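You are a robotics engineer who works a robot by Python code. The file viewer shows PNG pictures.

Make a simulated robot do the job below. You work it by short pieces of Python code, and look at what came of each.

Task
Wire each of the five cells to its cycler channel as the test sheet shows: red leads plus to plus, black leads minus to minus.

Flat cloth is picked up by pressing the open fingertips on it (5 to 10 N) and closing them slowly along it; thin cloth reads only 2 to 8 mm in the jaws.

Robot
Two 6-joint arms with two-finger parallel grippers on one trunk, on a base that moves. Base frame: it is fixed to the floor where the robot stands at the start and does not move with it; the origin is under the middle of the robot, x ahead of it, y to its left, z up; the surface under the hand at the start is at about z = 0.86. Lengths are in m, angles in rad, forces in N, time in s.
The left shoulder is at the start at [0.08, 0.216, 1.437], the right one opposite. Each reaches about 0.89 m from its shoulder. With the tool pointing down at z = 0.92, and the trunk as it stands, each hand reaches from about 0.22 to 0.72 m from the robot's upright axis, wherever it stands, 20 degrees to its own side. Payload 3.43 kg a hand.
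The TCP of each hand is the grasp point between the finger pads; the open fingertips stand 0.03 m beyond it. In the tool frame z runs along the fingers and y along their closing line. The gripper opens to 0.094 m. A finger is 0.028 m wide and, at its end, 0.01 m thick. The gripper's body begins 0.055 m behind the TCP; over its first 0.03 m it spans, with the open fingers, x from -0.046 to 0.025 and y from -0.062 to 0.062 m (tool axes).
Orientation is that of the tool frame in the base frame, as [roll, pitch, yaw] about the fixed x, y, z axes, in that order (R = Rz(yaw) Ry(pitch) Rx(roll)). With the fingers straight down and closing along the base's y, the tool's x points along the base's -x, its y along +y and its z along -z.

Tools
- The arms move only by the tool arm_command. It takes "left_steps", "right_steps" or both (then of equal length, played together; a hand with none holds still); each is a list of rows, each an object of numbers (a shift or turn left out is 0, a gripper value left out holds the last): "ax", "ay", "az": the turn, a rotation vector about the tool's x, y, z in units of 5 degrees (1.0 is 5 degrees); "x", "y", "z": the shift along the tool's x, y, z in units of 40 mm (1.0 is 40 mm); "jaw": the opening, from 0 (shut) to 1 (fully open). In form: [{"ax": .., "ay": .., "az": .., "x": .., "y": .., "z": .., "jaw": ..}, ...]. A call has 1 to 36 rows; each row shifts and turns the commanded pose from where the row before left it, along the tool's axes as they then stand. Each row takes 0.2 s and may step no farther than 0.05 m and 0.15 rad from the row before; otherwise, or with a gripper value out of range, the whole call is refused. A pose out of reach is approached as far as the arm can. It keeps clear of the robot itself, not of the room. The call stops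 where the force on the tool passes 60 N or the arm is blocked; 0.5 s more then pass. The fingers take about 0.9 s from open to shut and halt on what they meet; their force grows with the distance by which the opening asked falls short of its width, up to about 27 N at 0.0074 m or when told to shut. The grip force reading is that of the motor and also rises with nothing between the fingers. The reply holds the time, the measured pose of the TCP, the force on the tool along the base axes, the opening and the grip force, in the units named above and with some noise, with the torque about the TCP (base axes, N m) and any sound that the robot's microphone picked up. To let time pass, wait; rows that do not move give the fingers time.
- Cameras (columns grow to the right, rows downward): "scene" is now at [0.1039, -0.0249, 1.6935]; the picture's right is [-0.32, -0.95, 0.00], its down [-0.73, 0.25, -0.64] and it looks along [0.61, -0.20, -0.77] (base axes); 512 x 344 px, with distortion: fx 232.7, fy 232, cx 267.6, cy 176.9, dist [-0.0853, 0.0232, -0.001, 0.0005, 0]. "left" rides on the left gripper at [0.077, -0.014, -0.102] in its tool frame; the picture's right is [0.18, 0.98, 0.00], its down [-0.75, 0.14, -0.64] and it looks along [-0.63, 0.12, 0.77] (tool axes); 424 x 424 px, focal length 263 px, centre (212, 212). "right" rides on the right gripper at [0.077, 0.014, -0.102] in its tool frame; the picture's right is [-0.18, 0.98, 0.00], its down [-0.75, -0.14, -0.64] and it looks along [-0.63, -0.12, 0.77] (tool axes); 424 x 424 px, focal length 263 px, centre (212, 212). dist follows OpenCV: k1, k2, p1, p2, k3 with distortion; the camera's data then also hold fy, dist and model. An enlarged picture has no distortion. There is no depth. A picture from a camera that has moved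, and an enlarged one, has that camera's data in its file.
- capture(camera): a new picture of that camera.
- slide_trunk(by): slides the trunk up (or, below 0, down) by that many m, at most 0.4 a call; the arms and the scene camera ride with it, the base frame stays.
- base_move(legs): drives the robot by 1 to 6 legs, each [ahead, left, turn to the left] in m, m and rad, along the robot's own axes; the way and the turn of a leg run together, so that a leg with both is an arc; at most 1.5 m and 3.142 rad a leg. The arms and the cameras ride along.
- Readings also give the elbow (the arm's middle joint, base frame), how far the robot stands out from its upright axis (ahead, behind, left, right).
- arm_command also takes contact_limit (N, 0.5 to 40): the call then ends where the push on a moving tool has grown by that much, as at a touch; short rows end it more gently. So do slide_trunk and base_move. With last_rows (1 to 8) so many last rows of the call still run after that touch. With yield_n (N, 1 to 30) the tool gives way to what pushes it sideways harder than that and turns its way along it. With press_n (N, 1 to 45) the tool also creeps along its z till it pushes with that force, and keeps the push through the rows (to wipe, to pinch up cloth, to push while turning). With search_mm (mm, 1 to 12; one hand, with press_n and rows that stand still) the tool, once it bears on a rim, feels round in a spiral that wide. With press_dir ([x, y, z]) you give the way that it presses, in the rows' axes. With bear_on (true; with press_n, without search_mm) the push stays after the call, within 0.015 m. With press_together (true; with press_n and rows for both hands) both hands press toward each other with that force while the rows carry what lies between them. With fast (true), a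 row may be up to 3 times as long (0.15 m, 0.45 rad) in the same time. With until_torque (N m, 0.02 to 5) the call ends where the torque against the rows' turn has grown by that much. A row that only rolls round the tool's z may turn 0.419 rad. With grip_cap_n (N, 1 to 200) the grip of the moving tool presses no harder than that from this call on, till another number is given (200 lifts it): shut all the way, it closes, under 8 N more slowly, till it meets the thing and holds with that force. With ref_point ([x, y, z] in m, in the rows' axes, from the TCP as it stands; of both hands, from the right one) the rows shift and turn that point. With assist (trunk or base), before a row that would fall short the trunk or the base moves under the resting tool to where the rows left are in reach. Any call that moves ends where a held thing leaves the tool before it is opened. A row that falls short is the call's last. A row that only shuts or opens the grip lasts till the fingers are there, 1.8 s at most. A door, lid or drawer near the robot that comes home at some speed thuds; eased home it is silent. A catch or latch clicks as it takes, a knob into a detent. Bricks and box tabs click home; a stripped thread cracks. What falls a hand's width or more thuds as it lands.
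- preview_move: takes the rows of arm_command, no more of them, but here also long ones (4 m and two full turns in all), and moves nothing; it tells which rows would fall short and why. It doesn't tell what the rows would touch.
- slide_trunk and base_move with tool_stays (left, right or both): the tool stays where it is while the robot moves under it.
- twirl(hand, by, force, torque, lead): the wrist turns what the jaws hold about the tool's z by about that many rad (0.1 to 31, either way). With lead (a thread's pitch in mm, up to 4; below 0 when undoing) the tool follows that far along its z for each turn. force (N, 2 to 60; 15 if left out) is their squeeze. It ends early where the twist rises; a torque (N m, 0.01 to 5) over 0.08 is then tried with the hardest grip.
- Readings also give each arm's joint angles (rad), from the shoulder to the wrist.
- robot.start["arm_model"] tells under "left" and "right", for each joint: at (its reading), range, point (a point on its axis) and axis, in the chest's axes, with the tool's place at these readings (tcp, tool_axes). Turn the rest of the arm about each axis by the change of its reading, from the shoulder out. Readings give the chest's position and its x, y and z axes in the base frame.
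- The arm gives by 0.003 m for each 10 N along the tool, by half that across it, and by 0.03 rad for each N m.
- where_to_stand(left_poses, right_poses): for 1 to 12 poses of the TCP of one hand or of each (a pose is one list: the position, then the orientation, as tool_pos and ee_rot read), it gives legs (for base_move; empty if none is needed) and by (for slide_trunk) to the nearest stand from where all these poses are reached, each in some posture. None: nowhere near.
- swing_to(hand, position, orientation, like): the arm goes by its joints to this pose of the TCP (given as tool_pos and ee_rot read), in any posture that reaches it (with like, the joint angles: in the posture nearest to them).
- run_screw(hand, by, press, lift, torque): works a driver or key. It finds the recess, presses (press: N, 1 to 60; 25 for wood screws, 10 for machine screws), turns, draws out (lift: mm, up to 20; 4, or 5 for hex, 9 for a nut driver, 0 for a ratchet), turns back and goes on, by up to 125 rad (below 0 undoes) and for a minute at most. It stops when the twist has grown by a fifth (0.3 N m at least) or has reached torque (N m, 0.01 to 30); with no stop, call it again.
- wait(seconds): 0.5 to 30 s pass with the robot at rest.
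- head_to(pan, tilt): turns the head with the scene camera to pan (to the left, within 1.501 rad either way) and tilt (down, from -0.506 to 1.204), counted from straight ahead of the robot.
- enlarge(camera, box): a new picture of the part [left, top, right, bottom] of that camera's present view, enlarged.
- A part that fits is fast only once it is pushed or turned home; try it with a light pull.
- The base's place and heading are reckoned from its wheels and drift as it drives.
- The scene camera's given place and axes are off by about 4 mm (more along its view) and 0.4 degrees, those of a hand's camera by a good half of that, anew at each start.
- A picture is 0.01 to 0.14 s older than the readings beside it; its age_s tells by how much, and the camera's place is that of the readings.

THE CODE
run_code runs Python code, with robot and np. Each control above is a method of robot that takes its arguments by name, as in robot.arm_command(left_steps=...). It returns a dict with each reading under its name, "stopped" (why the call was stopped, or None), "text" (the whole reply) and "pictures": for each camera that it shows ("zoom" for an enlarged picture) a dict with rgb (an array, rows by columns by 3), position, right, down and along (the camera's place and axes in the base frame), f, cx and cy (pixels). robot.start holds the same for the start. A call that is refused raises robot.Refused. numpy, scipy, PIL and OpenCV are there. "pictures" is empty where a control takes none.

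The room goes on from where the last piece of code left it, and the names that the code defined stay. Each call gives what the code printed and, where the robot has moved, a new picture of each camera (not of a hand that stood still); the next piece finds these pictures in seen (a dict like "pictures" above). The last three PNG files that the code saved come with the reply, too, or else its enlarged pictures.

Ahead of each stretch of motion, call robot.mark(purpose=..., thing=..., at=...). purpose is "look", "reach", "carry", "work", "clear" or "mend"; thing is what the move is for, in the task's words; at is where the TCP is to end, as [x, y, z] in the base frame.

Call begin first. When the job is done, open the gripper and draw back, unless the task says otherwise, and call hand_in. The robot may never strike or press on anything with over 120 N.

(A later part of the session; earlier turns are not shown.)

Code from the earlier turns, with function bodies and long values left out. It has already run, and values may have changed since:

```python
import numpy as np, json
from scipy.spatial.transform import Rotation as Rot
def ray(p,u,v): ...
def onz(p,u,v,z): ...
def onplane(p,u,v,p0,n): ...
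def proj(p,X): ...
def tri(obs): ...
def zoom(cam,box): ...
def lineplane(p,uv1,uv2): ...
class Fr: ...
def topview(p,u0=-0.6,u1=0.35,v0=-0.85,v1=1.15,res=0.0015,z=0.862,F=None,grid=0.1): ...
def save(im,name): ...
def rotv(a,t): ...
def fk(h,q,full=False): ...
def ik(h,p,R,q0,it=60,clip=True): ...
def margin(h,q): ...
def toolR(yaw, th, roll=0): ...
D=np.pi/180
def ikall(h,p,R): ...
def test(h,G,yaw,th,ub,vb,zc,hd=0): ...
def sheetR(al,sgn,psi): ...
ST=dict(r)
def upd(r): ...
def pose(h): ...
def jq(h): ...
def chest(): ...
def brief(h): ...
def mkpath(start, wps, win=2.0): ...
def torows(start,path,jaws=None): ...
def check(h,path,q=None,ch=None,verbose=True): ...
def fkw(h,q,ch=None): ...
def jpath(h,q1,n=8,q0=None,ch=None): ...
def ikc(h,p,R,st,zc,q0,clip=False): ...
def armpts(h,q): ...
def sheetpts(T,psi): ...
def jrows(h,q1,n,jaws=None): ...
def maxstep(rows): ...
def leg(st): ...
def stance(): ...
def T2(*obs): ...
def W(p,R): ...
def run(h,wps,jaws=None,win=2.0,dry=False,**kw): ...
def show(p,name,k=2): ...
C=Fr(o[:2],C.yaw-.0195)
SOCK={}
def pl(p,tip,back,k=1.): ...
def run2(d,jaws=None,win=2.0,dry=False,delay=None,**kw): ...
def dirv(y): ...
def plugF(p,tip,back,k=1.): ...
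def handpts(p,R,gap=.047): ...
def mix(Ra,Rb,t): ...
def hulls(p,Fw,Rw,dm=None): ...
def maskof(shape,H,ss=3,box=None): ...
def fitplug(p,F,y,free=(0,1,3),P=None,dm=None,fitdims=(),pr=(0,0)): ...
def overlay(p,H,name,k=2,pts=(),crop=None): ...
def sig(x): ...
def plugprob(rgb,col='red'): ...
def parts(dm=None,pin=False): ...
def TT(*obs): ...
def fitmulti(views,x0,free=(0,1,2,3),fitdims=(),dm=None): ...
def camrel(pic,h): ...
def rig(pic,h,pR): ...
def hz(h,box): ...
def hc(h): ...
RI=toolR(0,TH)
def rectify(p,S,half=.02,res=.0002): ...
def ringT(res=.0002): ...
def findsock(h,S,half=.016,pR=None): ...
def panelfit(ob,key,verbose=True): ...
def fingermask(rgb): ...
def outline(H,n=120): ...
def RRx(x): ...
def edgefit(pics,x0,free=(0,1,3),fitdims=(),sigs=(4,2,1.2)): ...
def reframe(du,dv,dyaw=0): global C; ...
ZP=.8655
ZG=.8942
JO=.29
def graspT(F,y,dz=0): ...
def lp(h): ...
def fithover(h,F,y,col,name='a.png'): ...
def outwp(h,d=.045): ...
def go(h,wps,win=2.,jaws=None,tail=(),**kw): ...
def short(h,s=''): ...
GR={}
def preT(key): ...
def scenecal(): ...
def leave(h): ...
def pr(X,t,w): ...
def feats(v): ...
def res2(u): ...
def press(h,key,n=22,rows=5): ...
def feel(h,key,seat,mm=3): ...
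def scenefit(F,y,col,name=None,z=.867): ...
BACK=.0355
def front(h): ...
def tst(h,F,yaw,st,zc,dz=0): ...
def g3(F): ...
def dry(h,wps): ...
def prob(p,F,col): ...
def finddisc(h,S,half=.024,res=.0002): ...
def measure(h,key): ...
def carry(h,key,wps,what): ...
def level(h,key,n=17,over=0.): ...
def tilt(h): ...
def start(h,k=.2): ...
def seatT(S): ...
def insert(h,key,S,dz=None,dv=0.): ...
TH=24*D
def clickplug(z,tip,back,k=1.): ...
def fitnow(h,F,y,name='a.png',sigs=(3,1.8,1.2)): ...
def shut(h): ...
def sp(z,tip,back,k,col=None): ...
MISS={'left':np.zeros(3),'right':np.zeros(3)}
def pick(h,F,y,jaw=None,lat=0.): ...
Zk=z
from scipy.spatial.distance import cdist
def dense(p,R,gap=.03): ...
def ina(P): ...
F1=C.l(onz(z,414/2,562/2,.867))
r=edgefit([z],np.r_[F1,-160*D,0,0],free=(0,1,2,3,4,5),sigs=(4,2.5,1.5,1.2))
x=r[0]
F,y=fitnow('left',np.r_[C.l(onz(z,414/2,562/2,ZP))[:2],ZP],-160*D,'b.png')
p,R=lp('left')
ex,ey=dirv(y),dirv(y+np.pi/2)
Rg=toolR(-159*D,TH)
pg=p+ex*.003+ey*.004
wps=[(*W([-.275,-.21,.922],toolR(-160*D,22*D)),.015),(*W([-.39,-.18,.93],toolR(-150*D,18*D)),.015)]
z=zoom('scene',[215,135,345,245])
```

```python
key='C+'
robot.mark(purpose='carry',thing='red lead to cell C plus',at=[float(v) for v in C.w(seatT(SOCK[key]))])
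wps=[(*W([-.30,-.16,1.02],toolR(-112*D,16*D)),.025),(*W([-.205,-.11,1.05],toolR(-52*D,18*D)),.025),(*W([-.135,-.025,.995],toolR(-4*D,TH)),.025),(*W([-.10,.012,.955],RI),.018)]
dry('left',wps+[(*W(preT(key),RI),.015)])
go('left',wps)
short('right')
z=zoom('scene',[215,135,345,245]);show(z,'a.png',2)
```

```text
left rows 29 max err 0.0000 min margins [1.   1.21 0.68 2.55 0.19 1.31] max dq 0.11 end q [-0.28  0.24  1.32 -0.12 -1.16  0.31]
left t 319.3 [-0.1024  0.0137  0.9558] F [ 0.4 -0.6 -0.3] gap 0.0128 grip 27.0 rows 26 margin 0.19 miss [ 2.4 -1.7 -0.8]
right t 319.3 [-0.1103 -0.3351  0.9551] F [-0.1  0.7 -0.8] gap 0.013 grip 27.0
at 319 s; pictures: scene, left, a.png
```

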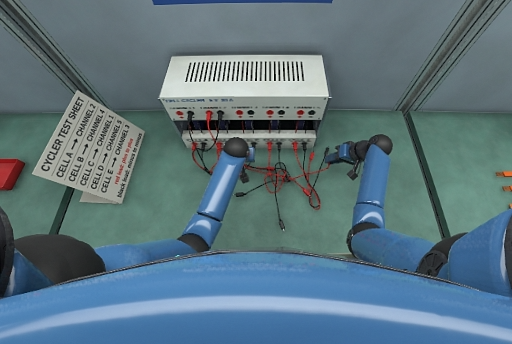

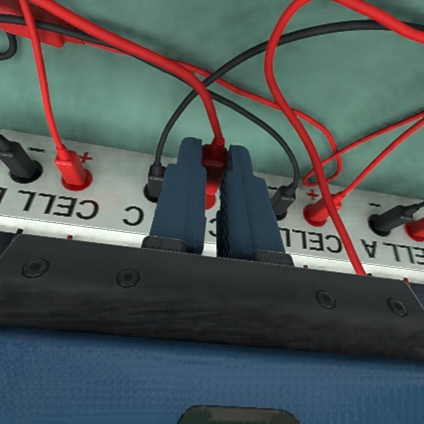

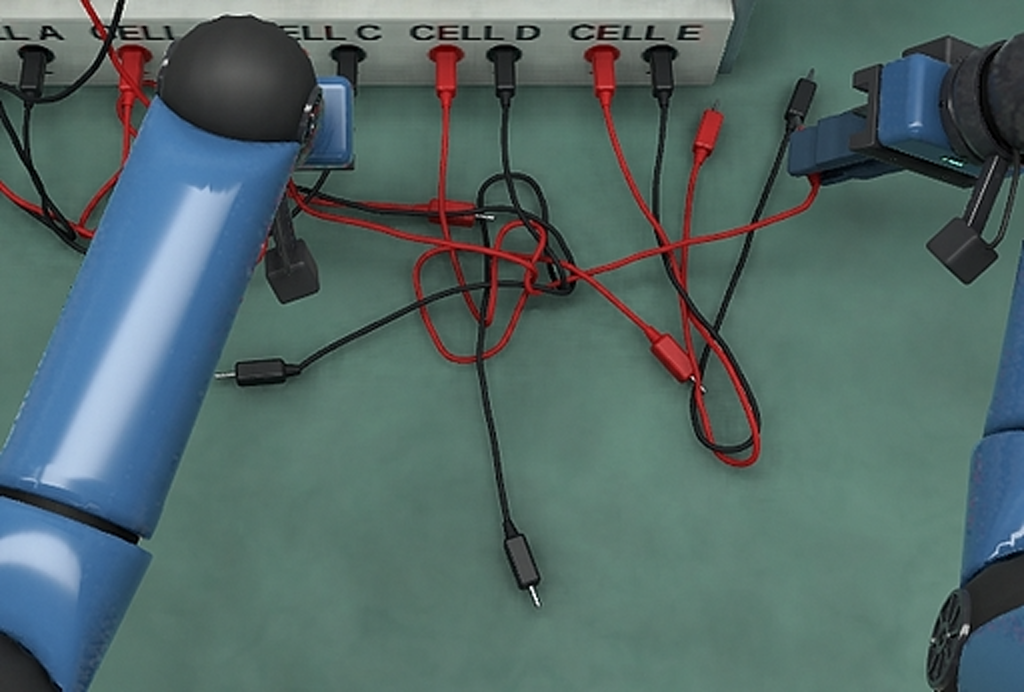

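```python
S=carry('left','C+',[],'red lead to cell C plus');print(S,SOCK['C+'])
z=hz('left',[112,80,312,280]);show(z,'b.png',2)
```

```text
left t 320.5 [-0.0679  0.0202  0.9263] F [-0.4 -0.7  0.7] gap 0.0128 grip 26.8 rows 5 margin 0.74 miss [ 0.4 -0.2  2.1]
{'B+': [-1.6, -1.4, 0.7], 'B-': [-1.7, -1.5, 0.33], 'C+': [-1.5, -1.2, 0.31], 'C-': [-2.3, -1.3, 0.38], 'D+': [-2.3, -1.1, 0.71]}
panel C+ ['B+', 'B-', 'C+', 'C-', 'D+'] socket [-0.0007  0.0181  0.901 ] off [-0.0007 -0.0019 -0.001 ] yaw -0.0016 roll -0.0024 rms mm 0.11
[-0.0007  0.0181  0.901 ] [0.    0.02  0.902]
at 321 s; pictures: scene, left, a.png, b.png
```

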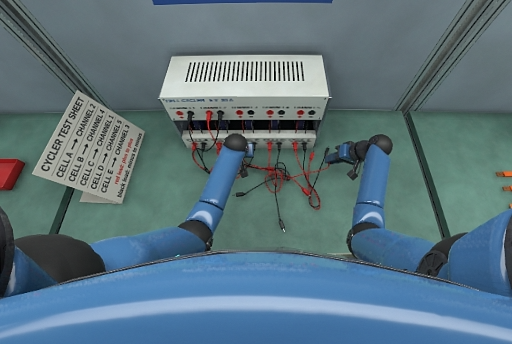

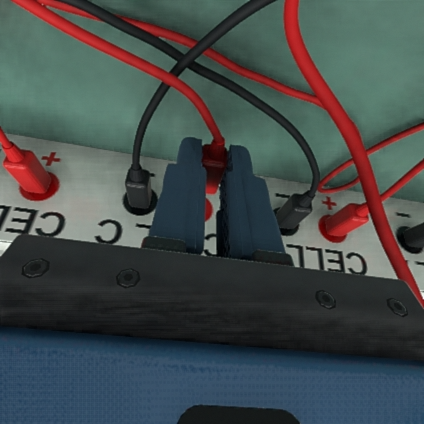

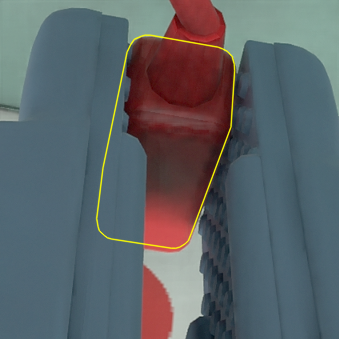

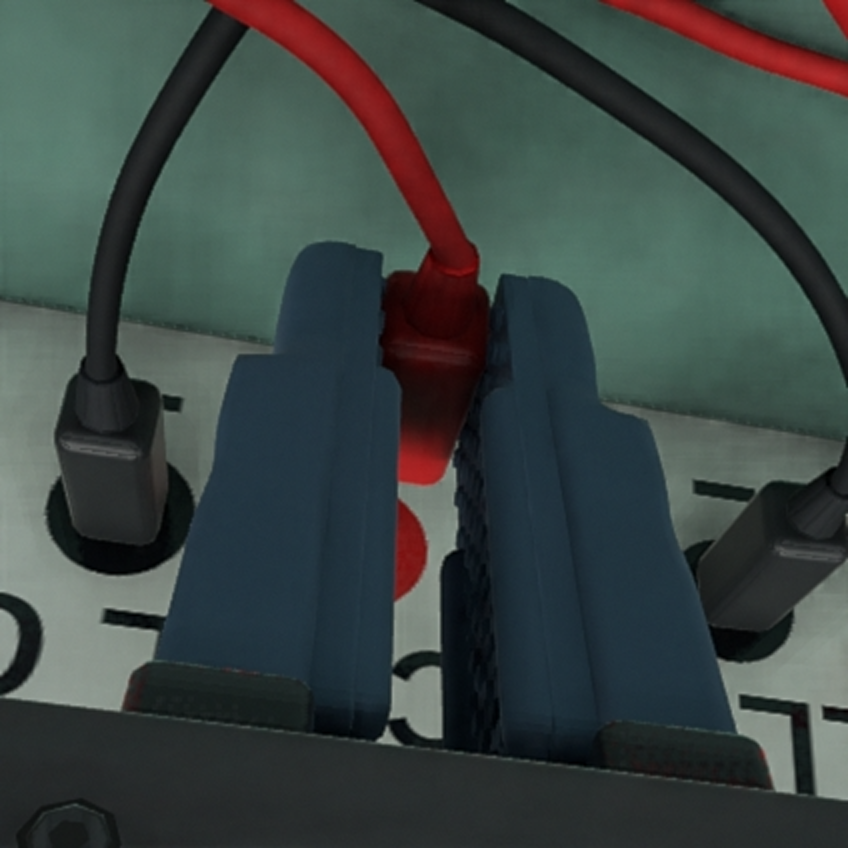

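```python
insert('left','C+',S)
z=zoom('scene',[215,135,345,245]);show(z,'b.png',2)
```

```text
lined up, mm [-18.8  -0.5   1.2]
left t 323.6 [-0.0326  0.0178  0.9264] F [-4.2 -0.8 -0.2] gap 0.0128 grip 26.8 vs seat mm [-0.4 -0.3 -0.9] tilt [0.008 0.005 0.004]
   > heard: snap
   > stopped in row 7 (left hand): the force on the tool changed by as much as was asked; the commanded pose now lies on the row's line, as far along as the tool got
SNAP
at 324 s; pictures: scene, left, a.png, b.png
```

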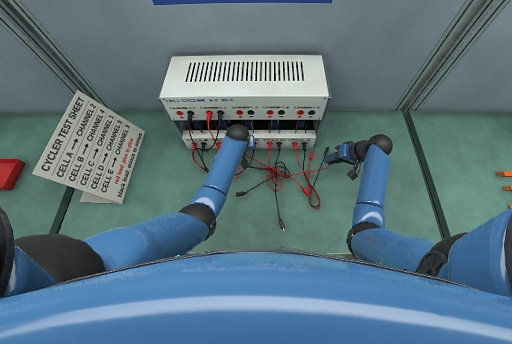

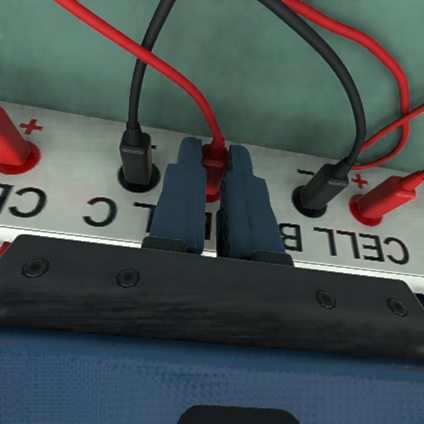

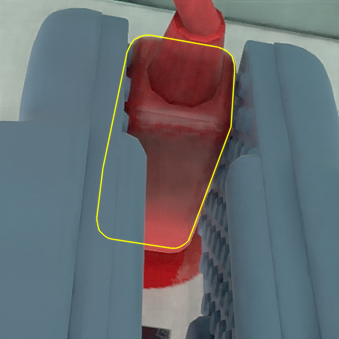

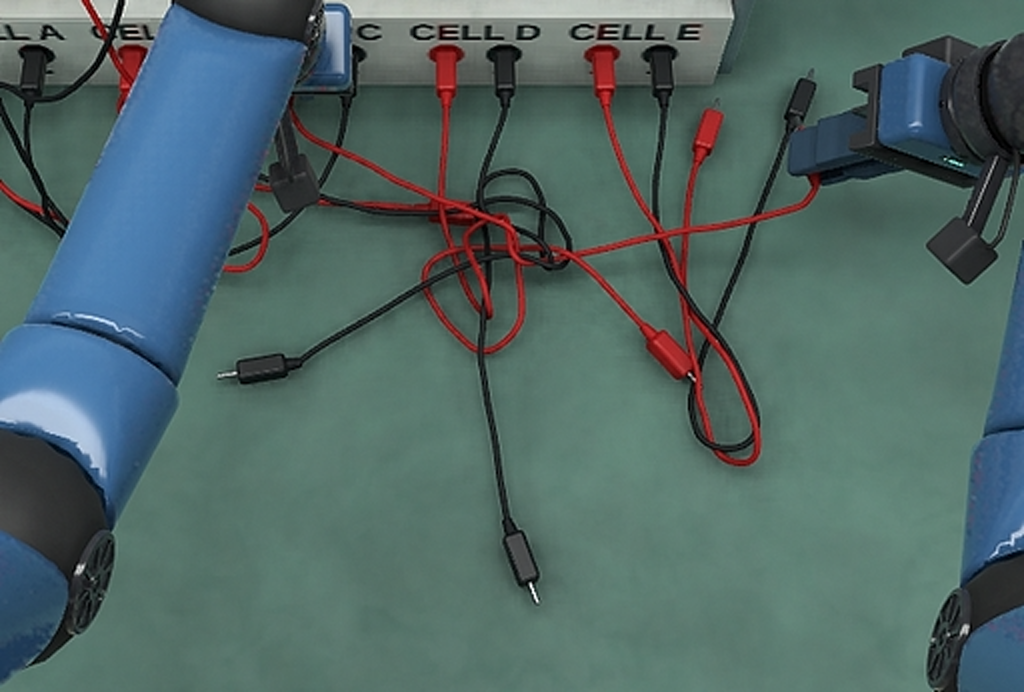

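```python
Ha=hc('left')
robot.mark(purpose='clear',thing='red plug in cell C plus',at=[float(v) for v in C.w([-.10,.01,1.0])])
leave('left')
go('left',[outwp('left',.045),(*W([-.11,.005,1.01],toolR(0,16*D)),.02)])
Hb=hc('left');show(Hb,'a.png',2)
Hc=hz('left',[60,0,380,200]);show(Hc,'b.png',2)
```

```text
left t 325.3 [-0.0322  0.0178  0.926 ] F [ 0.1 -1.3 -0.1] gap 0.027 grip 0.1 
left t 327.3 [-0.1092  0.0048  1.0109] F [0.1 0.3 0. ] gap 0.027 grip 0.2 rows 8 margin 0.41 miss [-0.8  0.2 -0.9]
at 327 s; pictures: scene, left, a.png, b.png
```

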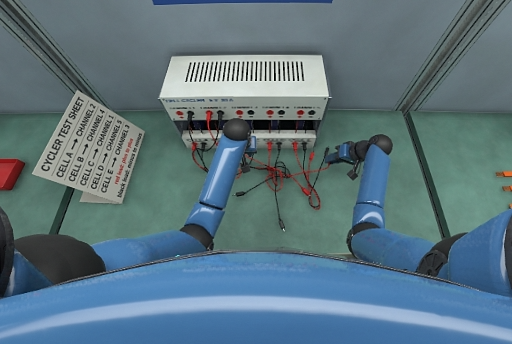

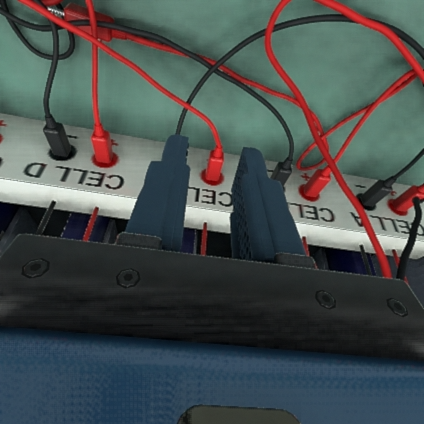

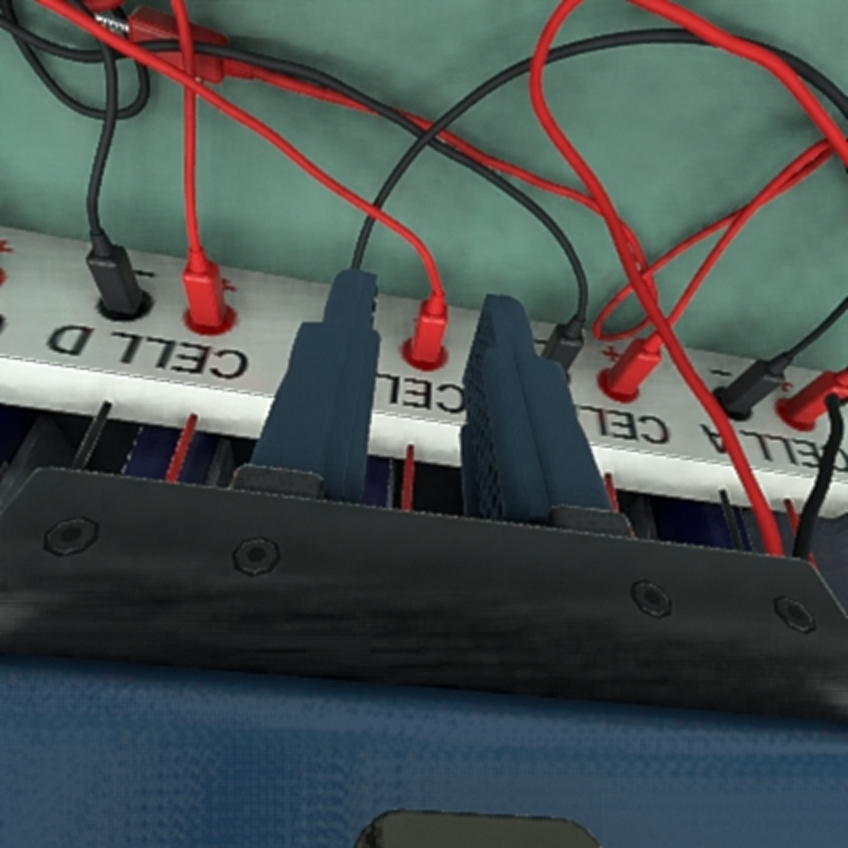

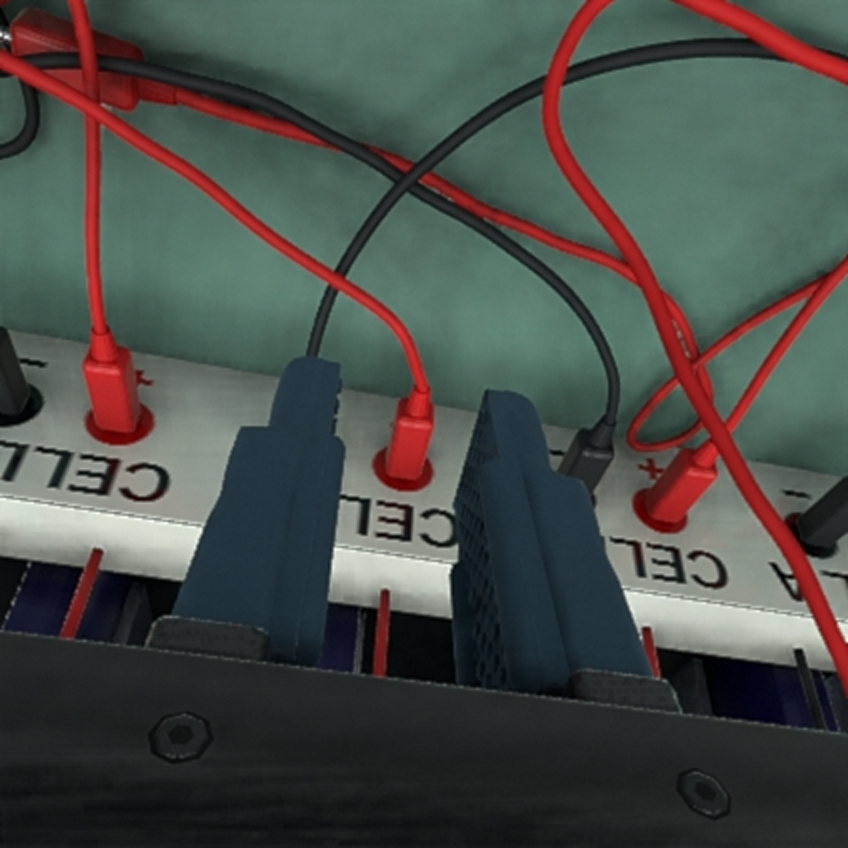

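```python
def curve3(pa,ptsa,ka,pb,polyb,kb,zs=np.arange(.858,1.12,.001)):
    P=np.array(polyb,float)/kb;t=np.linspace(0,len(P)-1,400);Q=np.c_[np.interp(t,np.arange(len(P)),P[:,0]),np.interp(t,np.arange(len(P)),P[:,1])]
    out=[]
    for u,v in ptsa:
        X=np.array([onz(pa,u/ka,v/ka,z_) for z_ in zs if z_<pa['position'][2]-.02]);d=cdist(proj(pb,X),Q).min(1);i=d.argmin();out.append(np.r_[C.l(X[i]),d[i]])
    return np.array(out).round(3)
Zk2=dict(Zk);Zk2['position']=np.array(Zk['position'])+C.R@[-.004,-.004,0]
print('check',C.l(onz(Zk2,429/2,103/2,.902)),C.l(onz(Hb,196/2,252/2,.902)))
print('Mr',curve3(Hb,[(255,72),(330,95),(400,113),(470,155),(520,177),(580,197),(630,240)],2,Zk2,[(410,218),(340,214),(290,207),(240,195),(190,188),(150,175),(115,145),(92,120)],2))
print('b1u',curve3(Hb,[(230,52),(300,68),(380,108),(450,152),(520,195),(570,250)],2,Zk2,[(470,217),(410,224),(350,218),(290,200),(240,184),(195,160),(168,130),(162,105)],2))
print('C-',curve3(Hb,[(375,210),(410,155),(460,108),(520,70),(600,43),(690,35),(780,55)],2,Zk2,[(325,105),(320,150),(295,197),(250,242),(200,266),(150,276),(90,275),(50,262),(15,230)],2))
print('A+',curve3(Hb,[(770,540),(720,420),(660,320),(600,200),(560,140),(538,80),(560,15)],2,Zk2,[(50,0),(90,70),(140,125),(190,185),(232,222),(242,250),(225,281),(170,275),(110,268),(50,245)],2))
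```

```text
check [-0.039  -0.0859  0.902 ] [-0.0396 -0.0897  0.902 ]
Mr [[-0.097 -0.07   0.858  2.082]
 [-0.094 -0.04   0.858  2.457]
 [-0.093 -0.011  0.858  0.919]
 [-0.082  0.021  0.858  3.662]
 [-0.077  0.046  0.858  3.189]
 [-0.074  0.076  0.858  1.857]
 [-0.057  0.11   0.858  1.085]]
b1u [[-0.102 -0.079  0.858  1.254]
 [-0.102 -0.052  0.858  0.219]
 [-0.094 -0.02   0.858  1.171]
 [-0.082  0.012  0.858  1.756]
 [-0.069  0.049  0.858  0.378]
 [-0.061  0.074  0.881  0.094]]
C- [[-0.082 -0.015  0.909  0.038]
 [-0.111 -0.006  0.919  0.063]
 [-0.123  0.008  0.908  0.146]
 [-0.118  0.032  0.858  0.112]
 [-0.133  0.057  0.86   0.086]
 [-0.142  0.087  0.86   0.11 ]
 [-0.142  0.123  0.858  0.135]]
A+ [[-0.078  0.114  1.022  0.442]
 [-0.091  0.098  0.991  0.272]
 [-0.092  0.085  0.953  0.227]
 [-0.104  0.064  0.91   0.099]
 [-0.112  0.048  0.89   0.152]
 [-0.12   0.038  0.866  0.073]
 [-0.157  0.026  0.922  1.414]]
at 327 s; pictures: none, as the robot has not moved
```

```python
zz=zoom('scene',[280,160,330,210]); show(zz,'a.png',2)
Fb=np.array([-.232,-.256,ZP]);yb=-136*D
pg,Rg=graspT(Fb,yb)
A=dense(*lp('right'),.013)
print([round(cdist(A,dense(pg+[0,0,dz],Rg)).min(),3) for dz in(0,.04,.08)])
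wps=[(*W([-.17,-.08,1.01],toolR(-60*D,12*D)),.03),(*W([-.215,-.18,.98],toolR(-118*D,18*D)),.025),(*W(pg+[0,0,.045],Rg),.016)]
dry('left',wps+[(*W(pg,Rg),.016)])
path,_=mkpath(pose('left'),wps);print(min(cdist(A,dense(C.l(p),C.R.T@R)).min() for p,R in path))
```

```text
[np.float64(0.036), np.float64(0.031), np.float64(0.033)]
left rows 25 max err 0.0000 min margins [1.23 1.35 0.52 2.43 0.31 1.13] max dq 0.13 end q [-0.64  0.65  0.55  0.43 -1.3  -1.88]
0.03141660415572169
at 327 s; pictures: a.png
```

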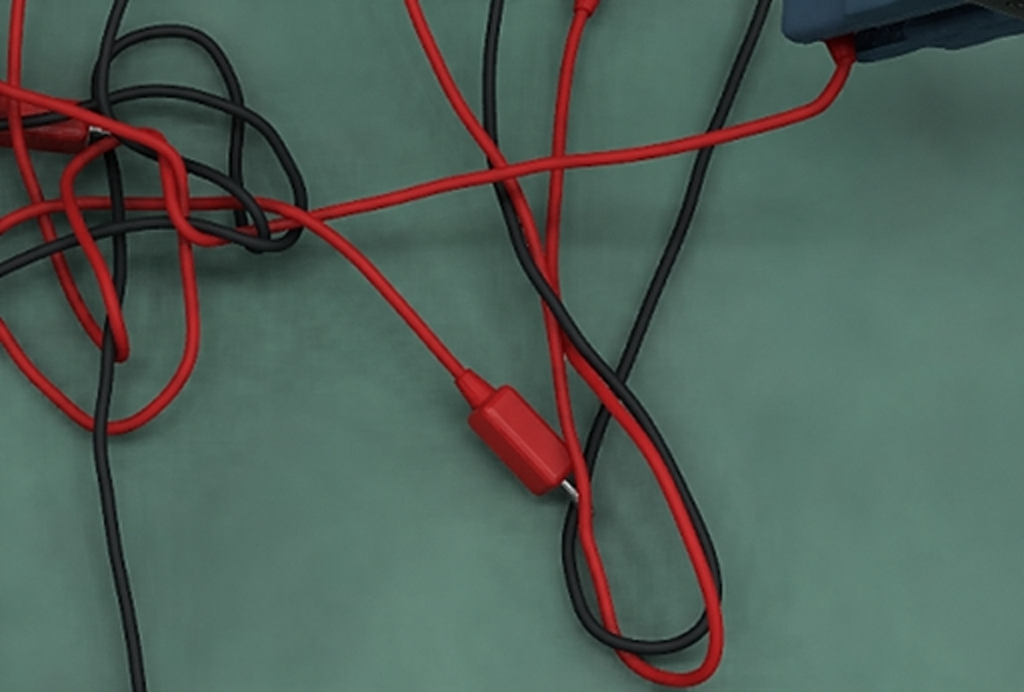

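```python
robot.mark(purpose='reach',thing='other plug of the red cell C lead',at=[float(v) for v in C.w(pg)])
go('left',wps)
Hr=hz('left',[140,0,320,180]); show(Hr,'a.png',2)
```

```text
left t 332.4 [-0.2081 -0.2309  0.9411] F [-0.8 -0.3  0.2] gap 0.027 grip 0.1 rows 23 margin 0.31 miss [ 1.7 -0.4 -1.9]
at 332 s; pictures: scene, left, a.png
```

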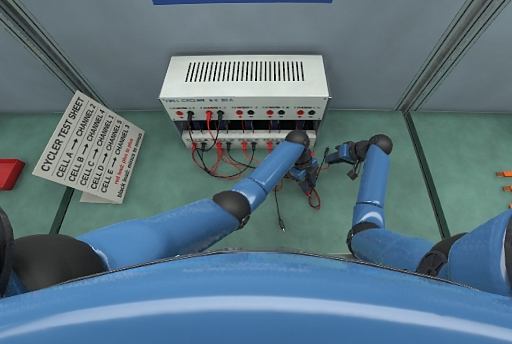

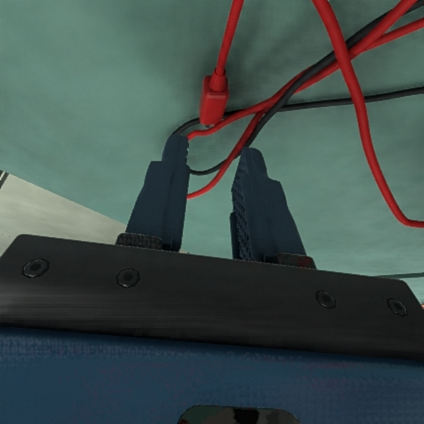

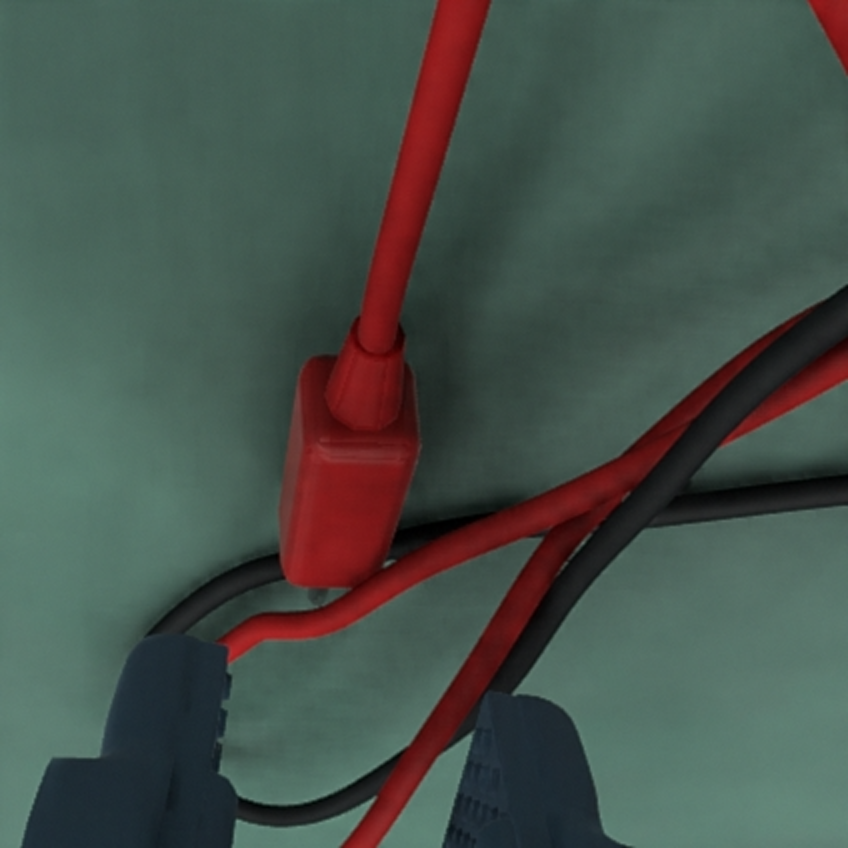

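```python
F1=C.l(onz(Hr,330/2,545/2,.867))
r=edgefit([Hr],np.r_[F1,-136*D,4*D,0],free=(0,1,2,3,4,5),sigs=(4,2.5,1.5,1.2));x=r[0];print(x[:3],x[3:]/D,r[3])
_=overlay(Hr,r[2][0],'a.png',1.5)
Fa=x[:3];ya=x[3]
for nm,pts,zs in(('black',[(190,600),(270,568),(410,540),(490,520),(700,505)],(.863,)),('red',[(350,605),(400,575),(480,535),(560,500),(640,465)],(.868,.874,.88)),('blk2',[(560,600),(650,500),(760,370)],(.87,.88))):
    for z_ in zs: print(nm,z_,ina([C.l(onz(Hr,u/2,v/2,z_)) for u,v in pts]).tolist())
```

```text
[-0.2266 -0.2442  0.8692] [-135.2501   17.4135   -8.6536] 0.4184078577870692
black 0.863 [[0.0216, -0.0192, 0.863], [0.0122, -0.0076, 0.863], [0.0022, 0.0118, 0.863], [-0.0038, 0.022, 0.863], [-0.0126, 0.0492, 0.863]]
red 0.868 [[0.0117, 0.0049, 0.868], [0.0042, 0.011, 0.868], [-0.0055, 0.0203, 0.868], [-0.0136, 0.0291, 0.868], [-0.0211, 0.0373, 0.868]]
red 0.874 [[0.0055, 0.0043, 0.874], [-0.0017, 0.0101, 0.874], [-0.011, 0.019, 0.874], [-0.0187, 0.0274, 0.874], [-0.0259, 0.0352, 0.874]]
red 0.88 [[-0.0008, 0.0037, 0.88], [-0.0077, 0.0092, 0.88], [-0.0165, 0.0177, 0.88], [-0.0239, 0.0257, 0.88], [-0.0307, 0.0332, 0.88]]
blk2 0.87 [[0.0018, 0.034, 0.87], [-0.0178, 0.0398, 0.87], [-0.0382, 0.0451, 0.87]]
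blk2 0.88 [[-0.0081, 0.0308, 0.88], [-0.0262, 0.0362, 0.88], [-0.045, 0.0411, 0.88]]
at 332 s; pictures: a.png
```

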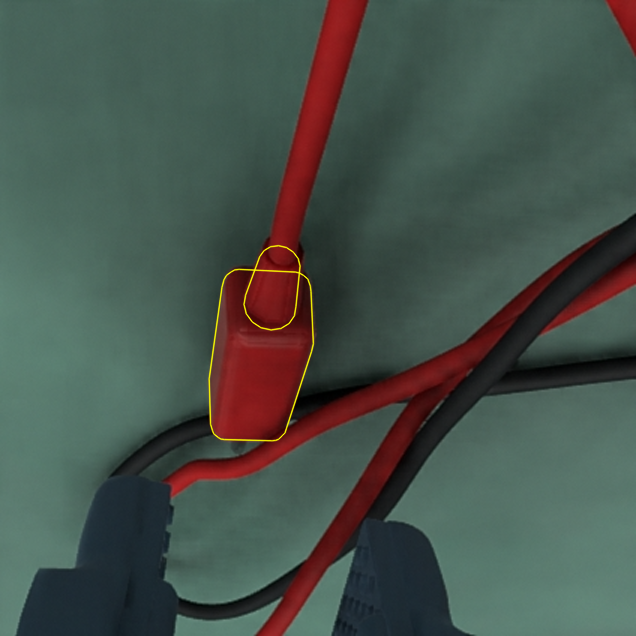

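```python
Hs=hz('left',[178,55,253,130])
for p0 in(8,17,24):
    r=edgefit([Hs],np.r_[x[:3],x[3],p0*D,x[5]],free=(0,1,2,3,4,5),sigs=(4,2.5,1.5,1.2));print(r[0][:3],r[0][3:]/D,r[3])
x2=r[0]
Hs2=dict(Hs);Hs2['rgb']=(255*(Hs['rgb']/255.)**.6).astype(np.uint8)
H=hulls(Hs,C.w(x2[:3]),RRx(x2))
_=overlay(Hs2,H,'a.png',2)
zz2=dict(zz);zz2['position']=np.array(zz['position'])+C.R@[-.005,-.005,0]
for nm,a,b in(('relief end',(463,375),(381,335)),('rear',(487,400),(364,405)),('front',(562,481),(328,550))):
    print(nm,TT((zz2,*a,2),(Hr,*b,2)))
```

```text
[-0.2273 -0.2449  0.8684] [-135.5315   16.1036  -10.0202] 0.5921912517635153
[-0.2288 -0.2464  0.8666] [-135.7536   13.429    -9.9282] 0.5815981232238191
[-0.2263 -0.2438  0.8698] [-135.6929   16.2395   -8.6693] 0.5947835009191433
relief end (array([-0.1982, -0.2164,  0.8782]), [array([ 0.9, -0.5]), array([-2. , -1.7])])
rear (array([-0.2055, -0.2232,  0.8769]), [array([ 1. , -0.6]), array([-2.2, -1.7])])
front (array([-0.2276, -0.2446,  0.8685]), [array([ 0.8, -0.5]), array([-1.5, -1.1])])
at 332 s; pictures: a.png
```

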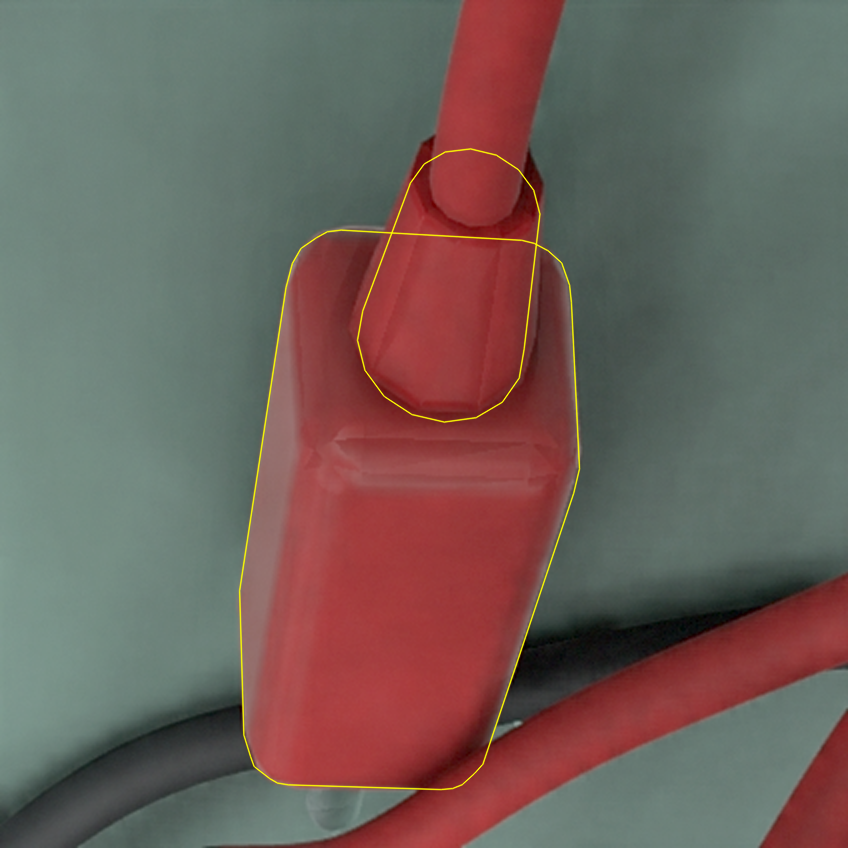

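```python
def graspP(F,y,pitch,back=BACK):
    Rp=Rot.from_euler('xyz',[0,pitch,y]).as_matrix()
    return np.array(F)+Rp@[-back,0,.0277],toolR(y,TH-pitch)
pg,Rg=graspP([-.2273,-.2449,.8684],-135.6*D,15*D)
pg=pg-dirv(-135.6*D+np.pi/2)*.002
A=dense(*lp('right'),.013);print(pg,[round(cdist(A,dense(pg+[0,0,dz],Rg)).min(),3) for dz in(0,.02)])
wps=[(*W(pg+[0,0,.016],Rg),.012),(*W(pg,Rg),.009)]
go('left',wps,win=1.5)
z=hz('left',[137,85,297,245]);z['rgb']=(255*(z['rgb']/255.)**.6).astype(np.uint8)
_=overlay(z,hulls(z,C.w(x2[:3]),RRx(x2)),'a.png',2)
```

```text
[-0.2093 -0.2245  0.9043] [np.float64(0.039), np.float64(0.039)]
left t 333.8 [-0.2094 -0.2236  0.9048] F [0.6 0.5 0.8] gap 0.027 grip 0.2 rows 6 margin 0.50 miss [ 0.1 -0.9 -0.5]
at 334 s; pictures: scene, left, a.png
```

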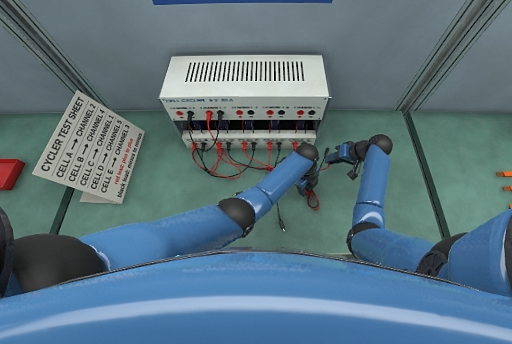

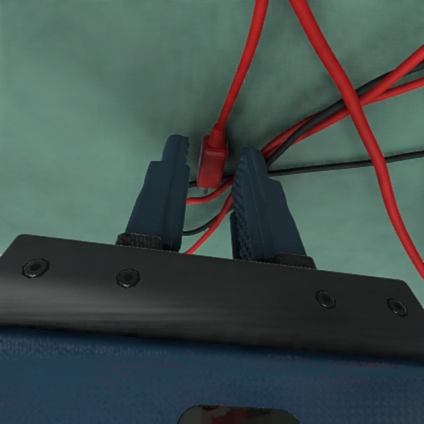

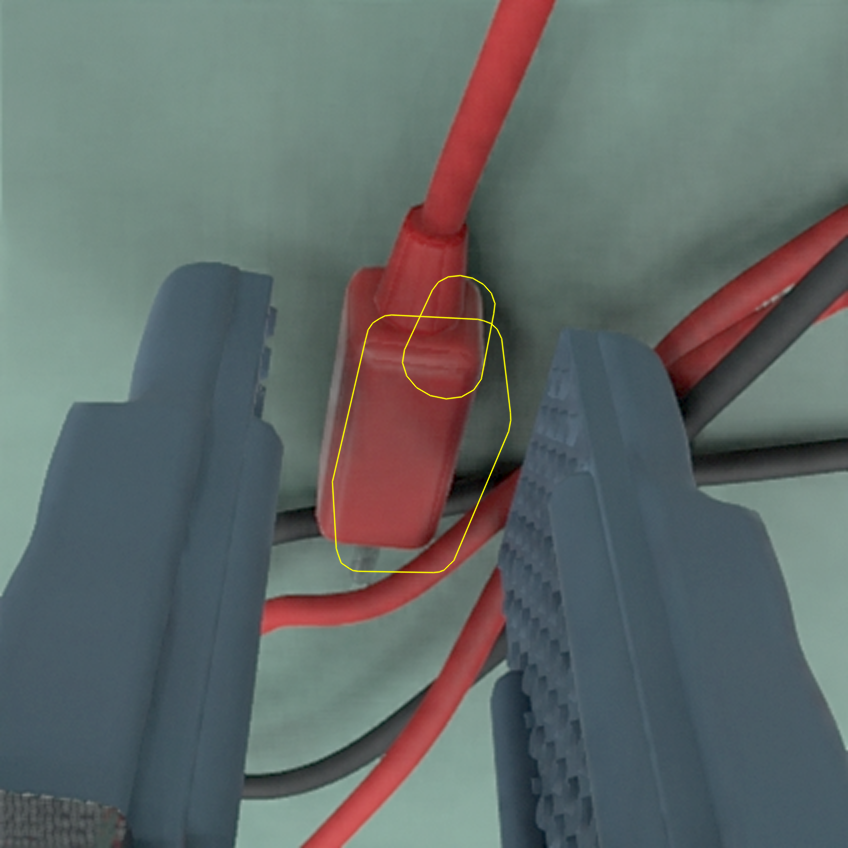

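```python
z=hz('left',[157,105,277,225])
F1=C.l(onz(z,(375/2*160/424+137-157)*424/120,(505/2*160/424+85-105)*424/120,.866))
for p0 in(6,14):
    r=edgefit([z],np.r_[F1,-135*D,p0*D,-8*D],free=(0,1,2,3,4,5),sigs=(4,2.5,1.5,1.2));x=r[0];print(x[:3],x[3:]/D,r[3])
_=overlay(z,r[2][0],'a.png',1.5)
pg,Rg=graspP(x[:3],x[3],x[4]);print(pg,lp('left')[0])
```

```text
[-0.2263 -0.2421  0.868 ] [-135.0735    0.6697   -7.2846] 0.5956735097676283
[-0.2277 -0.2436  0.8663] [-135.5096   -2.9475  -10.0487] 0.5667540362004091
[-0.2014 -0.2178  0.8921] [-0.2094 -0.2236  0.9048]
at 334 s; pictures: a.png
```

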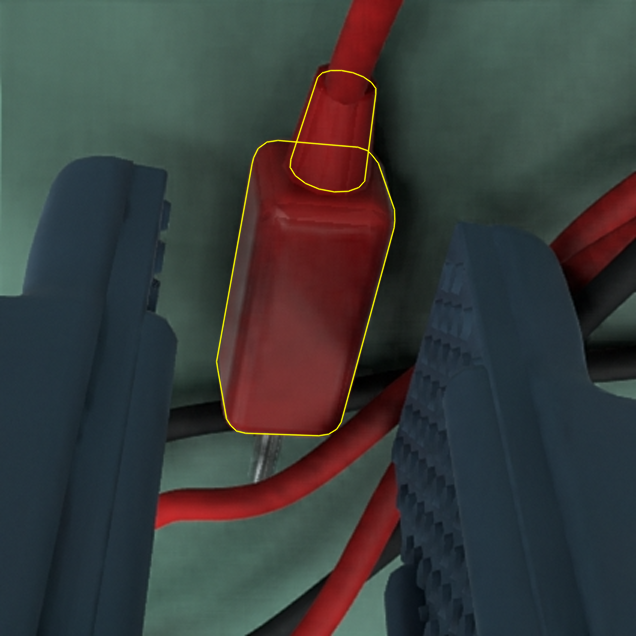

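```python
y=-135.2*D;F=np.array([-.2268,-.2428,ZP])
pg=F-dirv(y)*.033;pg[2]=.8945;Rg=toolR(y,14*D)
go('left',[(*W(pg,Rg),.008)],win=1.,tail=[dict(jaw=0)])
assert .0115<ST['left_finger_gap']<.0145
robot.mark(purpose='carry',thing='red cell C lead, drawn out of the tangle',at=[float(v) for v in C.w([-.33,-.235,.895])])
wps=[(*W([-.215,-.205,.905],Rg),.012),(*W([-.25,-.21,.912],toolR(-145*D,14*D)),.015),(*W([-.335,-.235,.908],toolR(-148*D,14*D)),.015)]
go('left',wps,contact_limit=6)
short('right')
z=zoom('scene',[215,135,345,245]);show(z,'a.png',2)
```

```text
left t 336.1 [-0.2025 -0.219   0.8935] F [ 0.6  0.8 -0.5] gap 0.0132 grip 27.1 rows 4 margin 0.61 miss [-0.9 -0.5  1. ]
left t 342.4 [-0.336  -0.2332  0.9064] F [1.  0.9 0.4] gap 0.0131 grip 27.2 rows 13 margin 0.45 miss [ 1.  -1.8  1.6]
right t 342.4 [-0.1102 -0.335   0.9552] F [ 0.1  0.5 -0.3] gap 0.013 grip 26.5
at 342 s; pictures: scene, left, a.png
```

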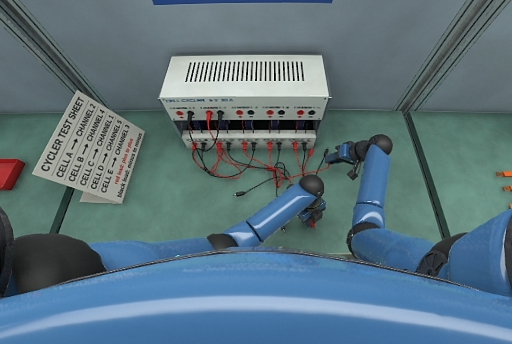

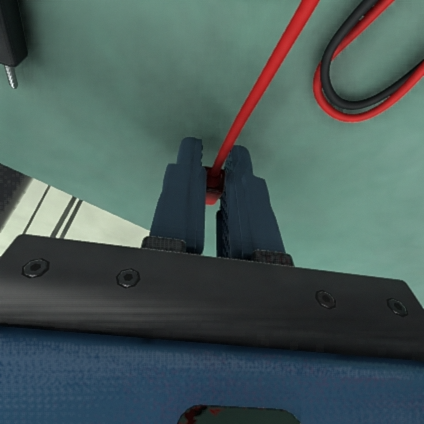

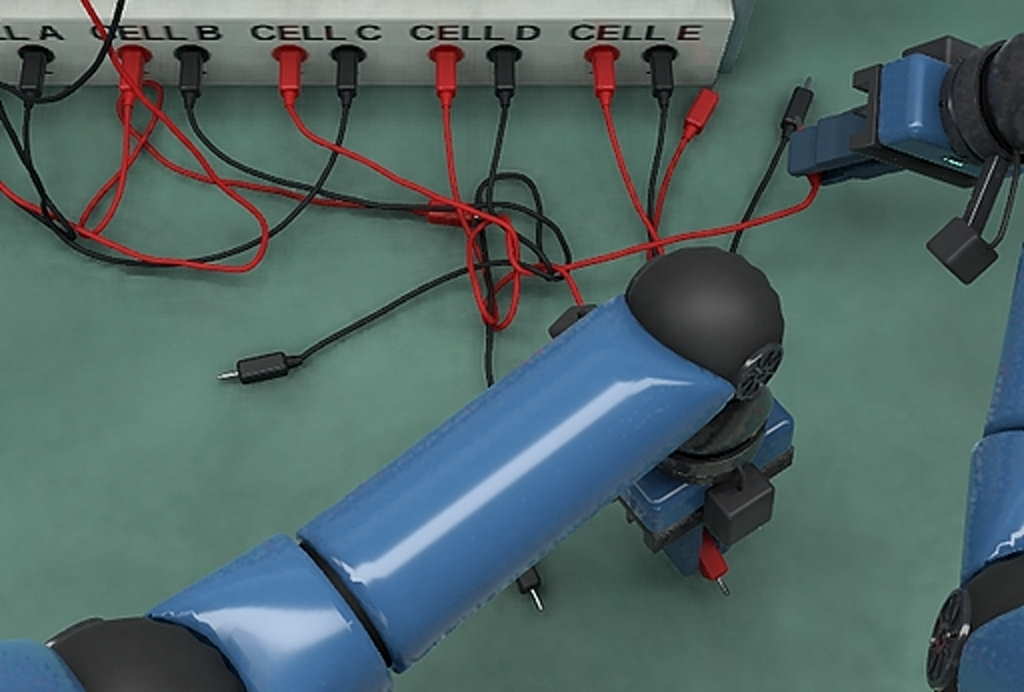

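```python
st=stance();print(st,chest()[0])
Fb2,yb2=np.array([-.365,-.128,ZP]),-168
Fb1,yb1=sp(z,(218,377),(300,360),2);print(Fb1,yb1/D)
for h in('left','right'):
    print(h,'b2a',[(y_,tst(h,Fb2,y_,st,1.498),tst(h,Fb2,y_,st,1.498,.04)) for y_ in(-168,-155,-140)])
    print(h,'b1',tst(h,Fb1,yb1/D,st,1.498),tst(h,Fb1,yb1/D,st,1.498,.04))
    print(h,'r2b',tst(h,np.array([-.36,-.25,ZP]),-148,st,1.498))
    print(h,{k:(tst(h,seatT(SOCK[k]),0,st,1.498),tst(h,preT(k),0,st,1.498)) for k in('1+','3+','3-','4+','4-','5+','5-')})
```

```text
[-0.6541 -0.0737 -0.0018] [ 0.2093 -0.1828  1.4961]
[-0.2245  0.0455  0.8655] 102.66700975387793
left b2a [(-168, (0.25, -2.3), (0.13, -2.2)), (-155, (0.3, -2.1), (0.18, -2.0)), (-140, (0.37, -1.9), (0.25, -1.8))]
left b1 (0.27, 2.3) (0.14, 2.3)
left r2b (0.49, -1.8)
left {'1+': ((0.31, -0.2), (0.26, -0.2)), '3+': ((0.31, 0.2), (0.26, 0.2)), '3-': ((0.32, 0.3), (0.27, 0.3)), '4+': ((0.35, 0.4), (0.29, 0.4)), '4-': ((0.38, 0.5), (0.31, 0.5)), '5+': ((0.44, 0.6), (0.37, 0.6)), '5-': ((0.5, 0.7), (0.41, 0.7))}
right b2a [(-168, (0.1, -2.8), None), (-155, (0.02, -3.0), None), (-140, None, None)]
right b1 (0.67, -1.3) (0.54, -1.3)
right r2b (0.08, 2.9)
right {'1+': (None, None), '3+': ((0.41, 0.5), (0.34, 0.6)), '3-': ((0.38, 0.5), (0.31, 0.5)), '4+': ((0.34, 0.4), (0.28, 0.4)), '4-': ((0.32, 0.3), (0.27, 0.3)), '5+': ((0.31, 0.2), (0.26, 0.2)), '5-': ((0.3, 0.1), (0.25, 0.1))}
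at 342 s; pictures: none, as the robot has not moved
```

```python
p,R=lp('left')
robot.mark(purpose='clear',thing='red cell C lead',at=[float(v) for v in C.w([p[0],p[1],.95])])
go('left',[(*W([p[0]+.002,p[1]+.002,.8955],R),.008)],win=1.,tail=[dict(jaw=JO)])
pg,Rg=graspT(Fb2,-168*D)
robot.mark(purpose='carry',thing='red cell D lead to channel 5 plus',at=[float(v) for v in C.w(seatT(SOCK['5+']))])
d={'left':[(*W([p[0]+.004,p[1]+.004,.935],R),.016),(*W(pg+[0,0,.042],toolR(-168*D,20*D)),.018)],
   'right':[(*W([-.115,-.29,1.03],toolR(0,19*D,16*D)),.022),(*W([-.105,-.215,1.11],RI),.02),(*W(preT('5+'),RI),.015)]}
P=run2(d,dry=True)
print(min(cdist(dense(*a),dense(*b)).min() for a,b in zip(P['left']+[P['left'][-1]]*20,P['right'])))
```

```text
left t 343.9 [-0.3334 -0.2326  0.8951] F [-1.2  1.   0.7] gap 0.0282 grip 0.0 rows 4 margin 0.46 miss [-0.5  1.4  0.4]
left rows 11 max err 0.0000 min margins [0.98 1.27 1.04 2.58 0.14 0.79] max dq 0.08 end q [-0.67  0.12  1.53  0.28 -1.87 -2.21]
right rows 15 max err 0.0000 min margins [1.54 1.29 0.61 2.3  0.25 2.75] max dq 0.1 end q [-0.22  0.32  1.84 -0.09 -1.75  0.18]
15 every row is in reach
0.02183187743332507
at 344 s; pictures: scene, left
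```

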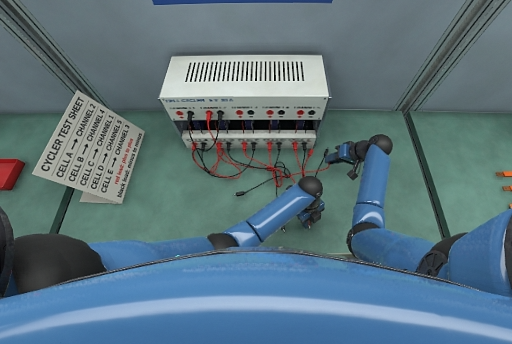

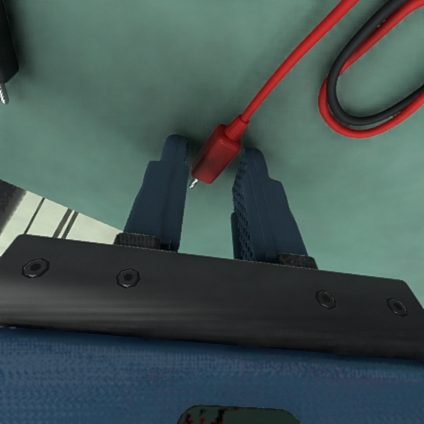

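```python
def clear2(P):
    n=max(len(P[h]) for h in P);cp,cR=chest();out=[]
    Q={}
    for h in('left','right'):
        path=P.get(h) or [pose(h)];qs,_=check(h,path,verbose=False);Q[h]=[(path[min(i,len(path)-1)],qs[min(i,len(path)-1)]) for i in range(n)]
    for i in range(n):
        A={h:(dense(*Q[h][i][0]),armpts(h,Q[h][i][1])@cR.T+cp) for h in Q}
        out.append([cdist(A['left'][0],A['right'][0]).min(),cdist(A['left'][0],A['right'][1]).min()-.05,cdist(A['left'][1],A['right'][0]).min()-.05,cdist(A['left'][1],A['right'][1]).min()-.1])
    return np.array(out).min(0).round(3)
p,R=lp('left')
d['left']=[(*W([p[0]+.002,p[1]+.004,.935],R),.018),(*W([-.325,-.10,.955],toolR(-160*D,8*D)),.022)]
P=run2(d,dry=True);print(clear2(P))
```

```text
left rows 11 max err 0.0000 min margins [0.98 1.17 0.82 2.62 0.18 0.93] max dq 0.07 end q [-0.7   0.01  1.75  0.12 -1.83 -2.07]
right rows 15 max err 0.0000 min margins [1.54 1.29 0.61 2.3  0.25 2.75] max dq 0.1 end q [-0.22  0.32  1.84 -0.09 -1.75  0.18]
15 every row is in reach
[0.049 0.042 0.06  0.048]
at 345 s; pictures: scene
```

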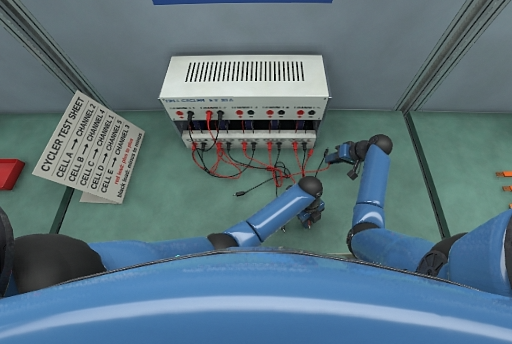

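```python
_=run2(d,delay={'right':2})
MISS['left']=np.zeros(3);MISS['right']=np.zeros(3)
S,ob=measure('right','5+');save(front('right'),'a.png');print(S)
z=hz('right',[112,80,312,280]);show(z,'b.png',2)
```

```text
left rows 11 max err 0.0000 min margins [0.98 1.17 0.82 2.62 0.18 0.93] max dq 0.07 end q [-0.7   0.01  1.75  0.12 -1.83 -2.07]
right rows 15 max err 0.0000 min margins [1.54 1.29 0.61 2.3  0.25 2.75] max dq 0.1 end q [-0.22  0.32  1.84 -0.09 -1.75  0.18]
left t 348.3 stopped None | C [-0.3258 -0.0995  0.956 ] F [-0.1071 -0.5277 -0.4   ] T [ 0.0116 -0.008   0.02  ] gap 0.0282 grip 0.1 q [-0.695  0.012  1.751  0.127 -1.829 -2.07 ] chest z 1.4961
   > left joints allow a turn about the tool's z of: [0.873, -5.061]
   > right joints allow a turn about the tool's z of: [2.793, -3.142]
right t 348.3 stopped None | C [-0.0684 -0.1973  1.1251] F [ 0.5186  0.5011 -1.2   ] T [-0.0134  0.0179 -0.02  ] gap 0.013 grip 27.3 q [-0.213  0.316  1.854 -0.084 -1.752  0.18 ] chest z 1.4961
   > left joints allow a turn about the tool's z of: [0.873, -5.061]
   > right joints allow a turn about the tool's z of: [2.793, -3.142]
{'4+': [0.2, -2.8, -1.0], '4-': [-0.3, -3.0, -1.0], '5+': [-1.5, -3.0, 0.31]}
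panel 5+ ['4+', '4-', '5+'] socket [-0.0029 -0.1972  1.0965] off [-0.0029 -0.0012 -0.0015] yaw -0.0023 roll 0.0002 rms mm 0.03
[-0.0029 -0.1972  1.0965]
at 348 s; pictures: scene, right, left, a.png, b.png
```

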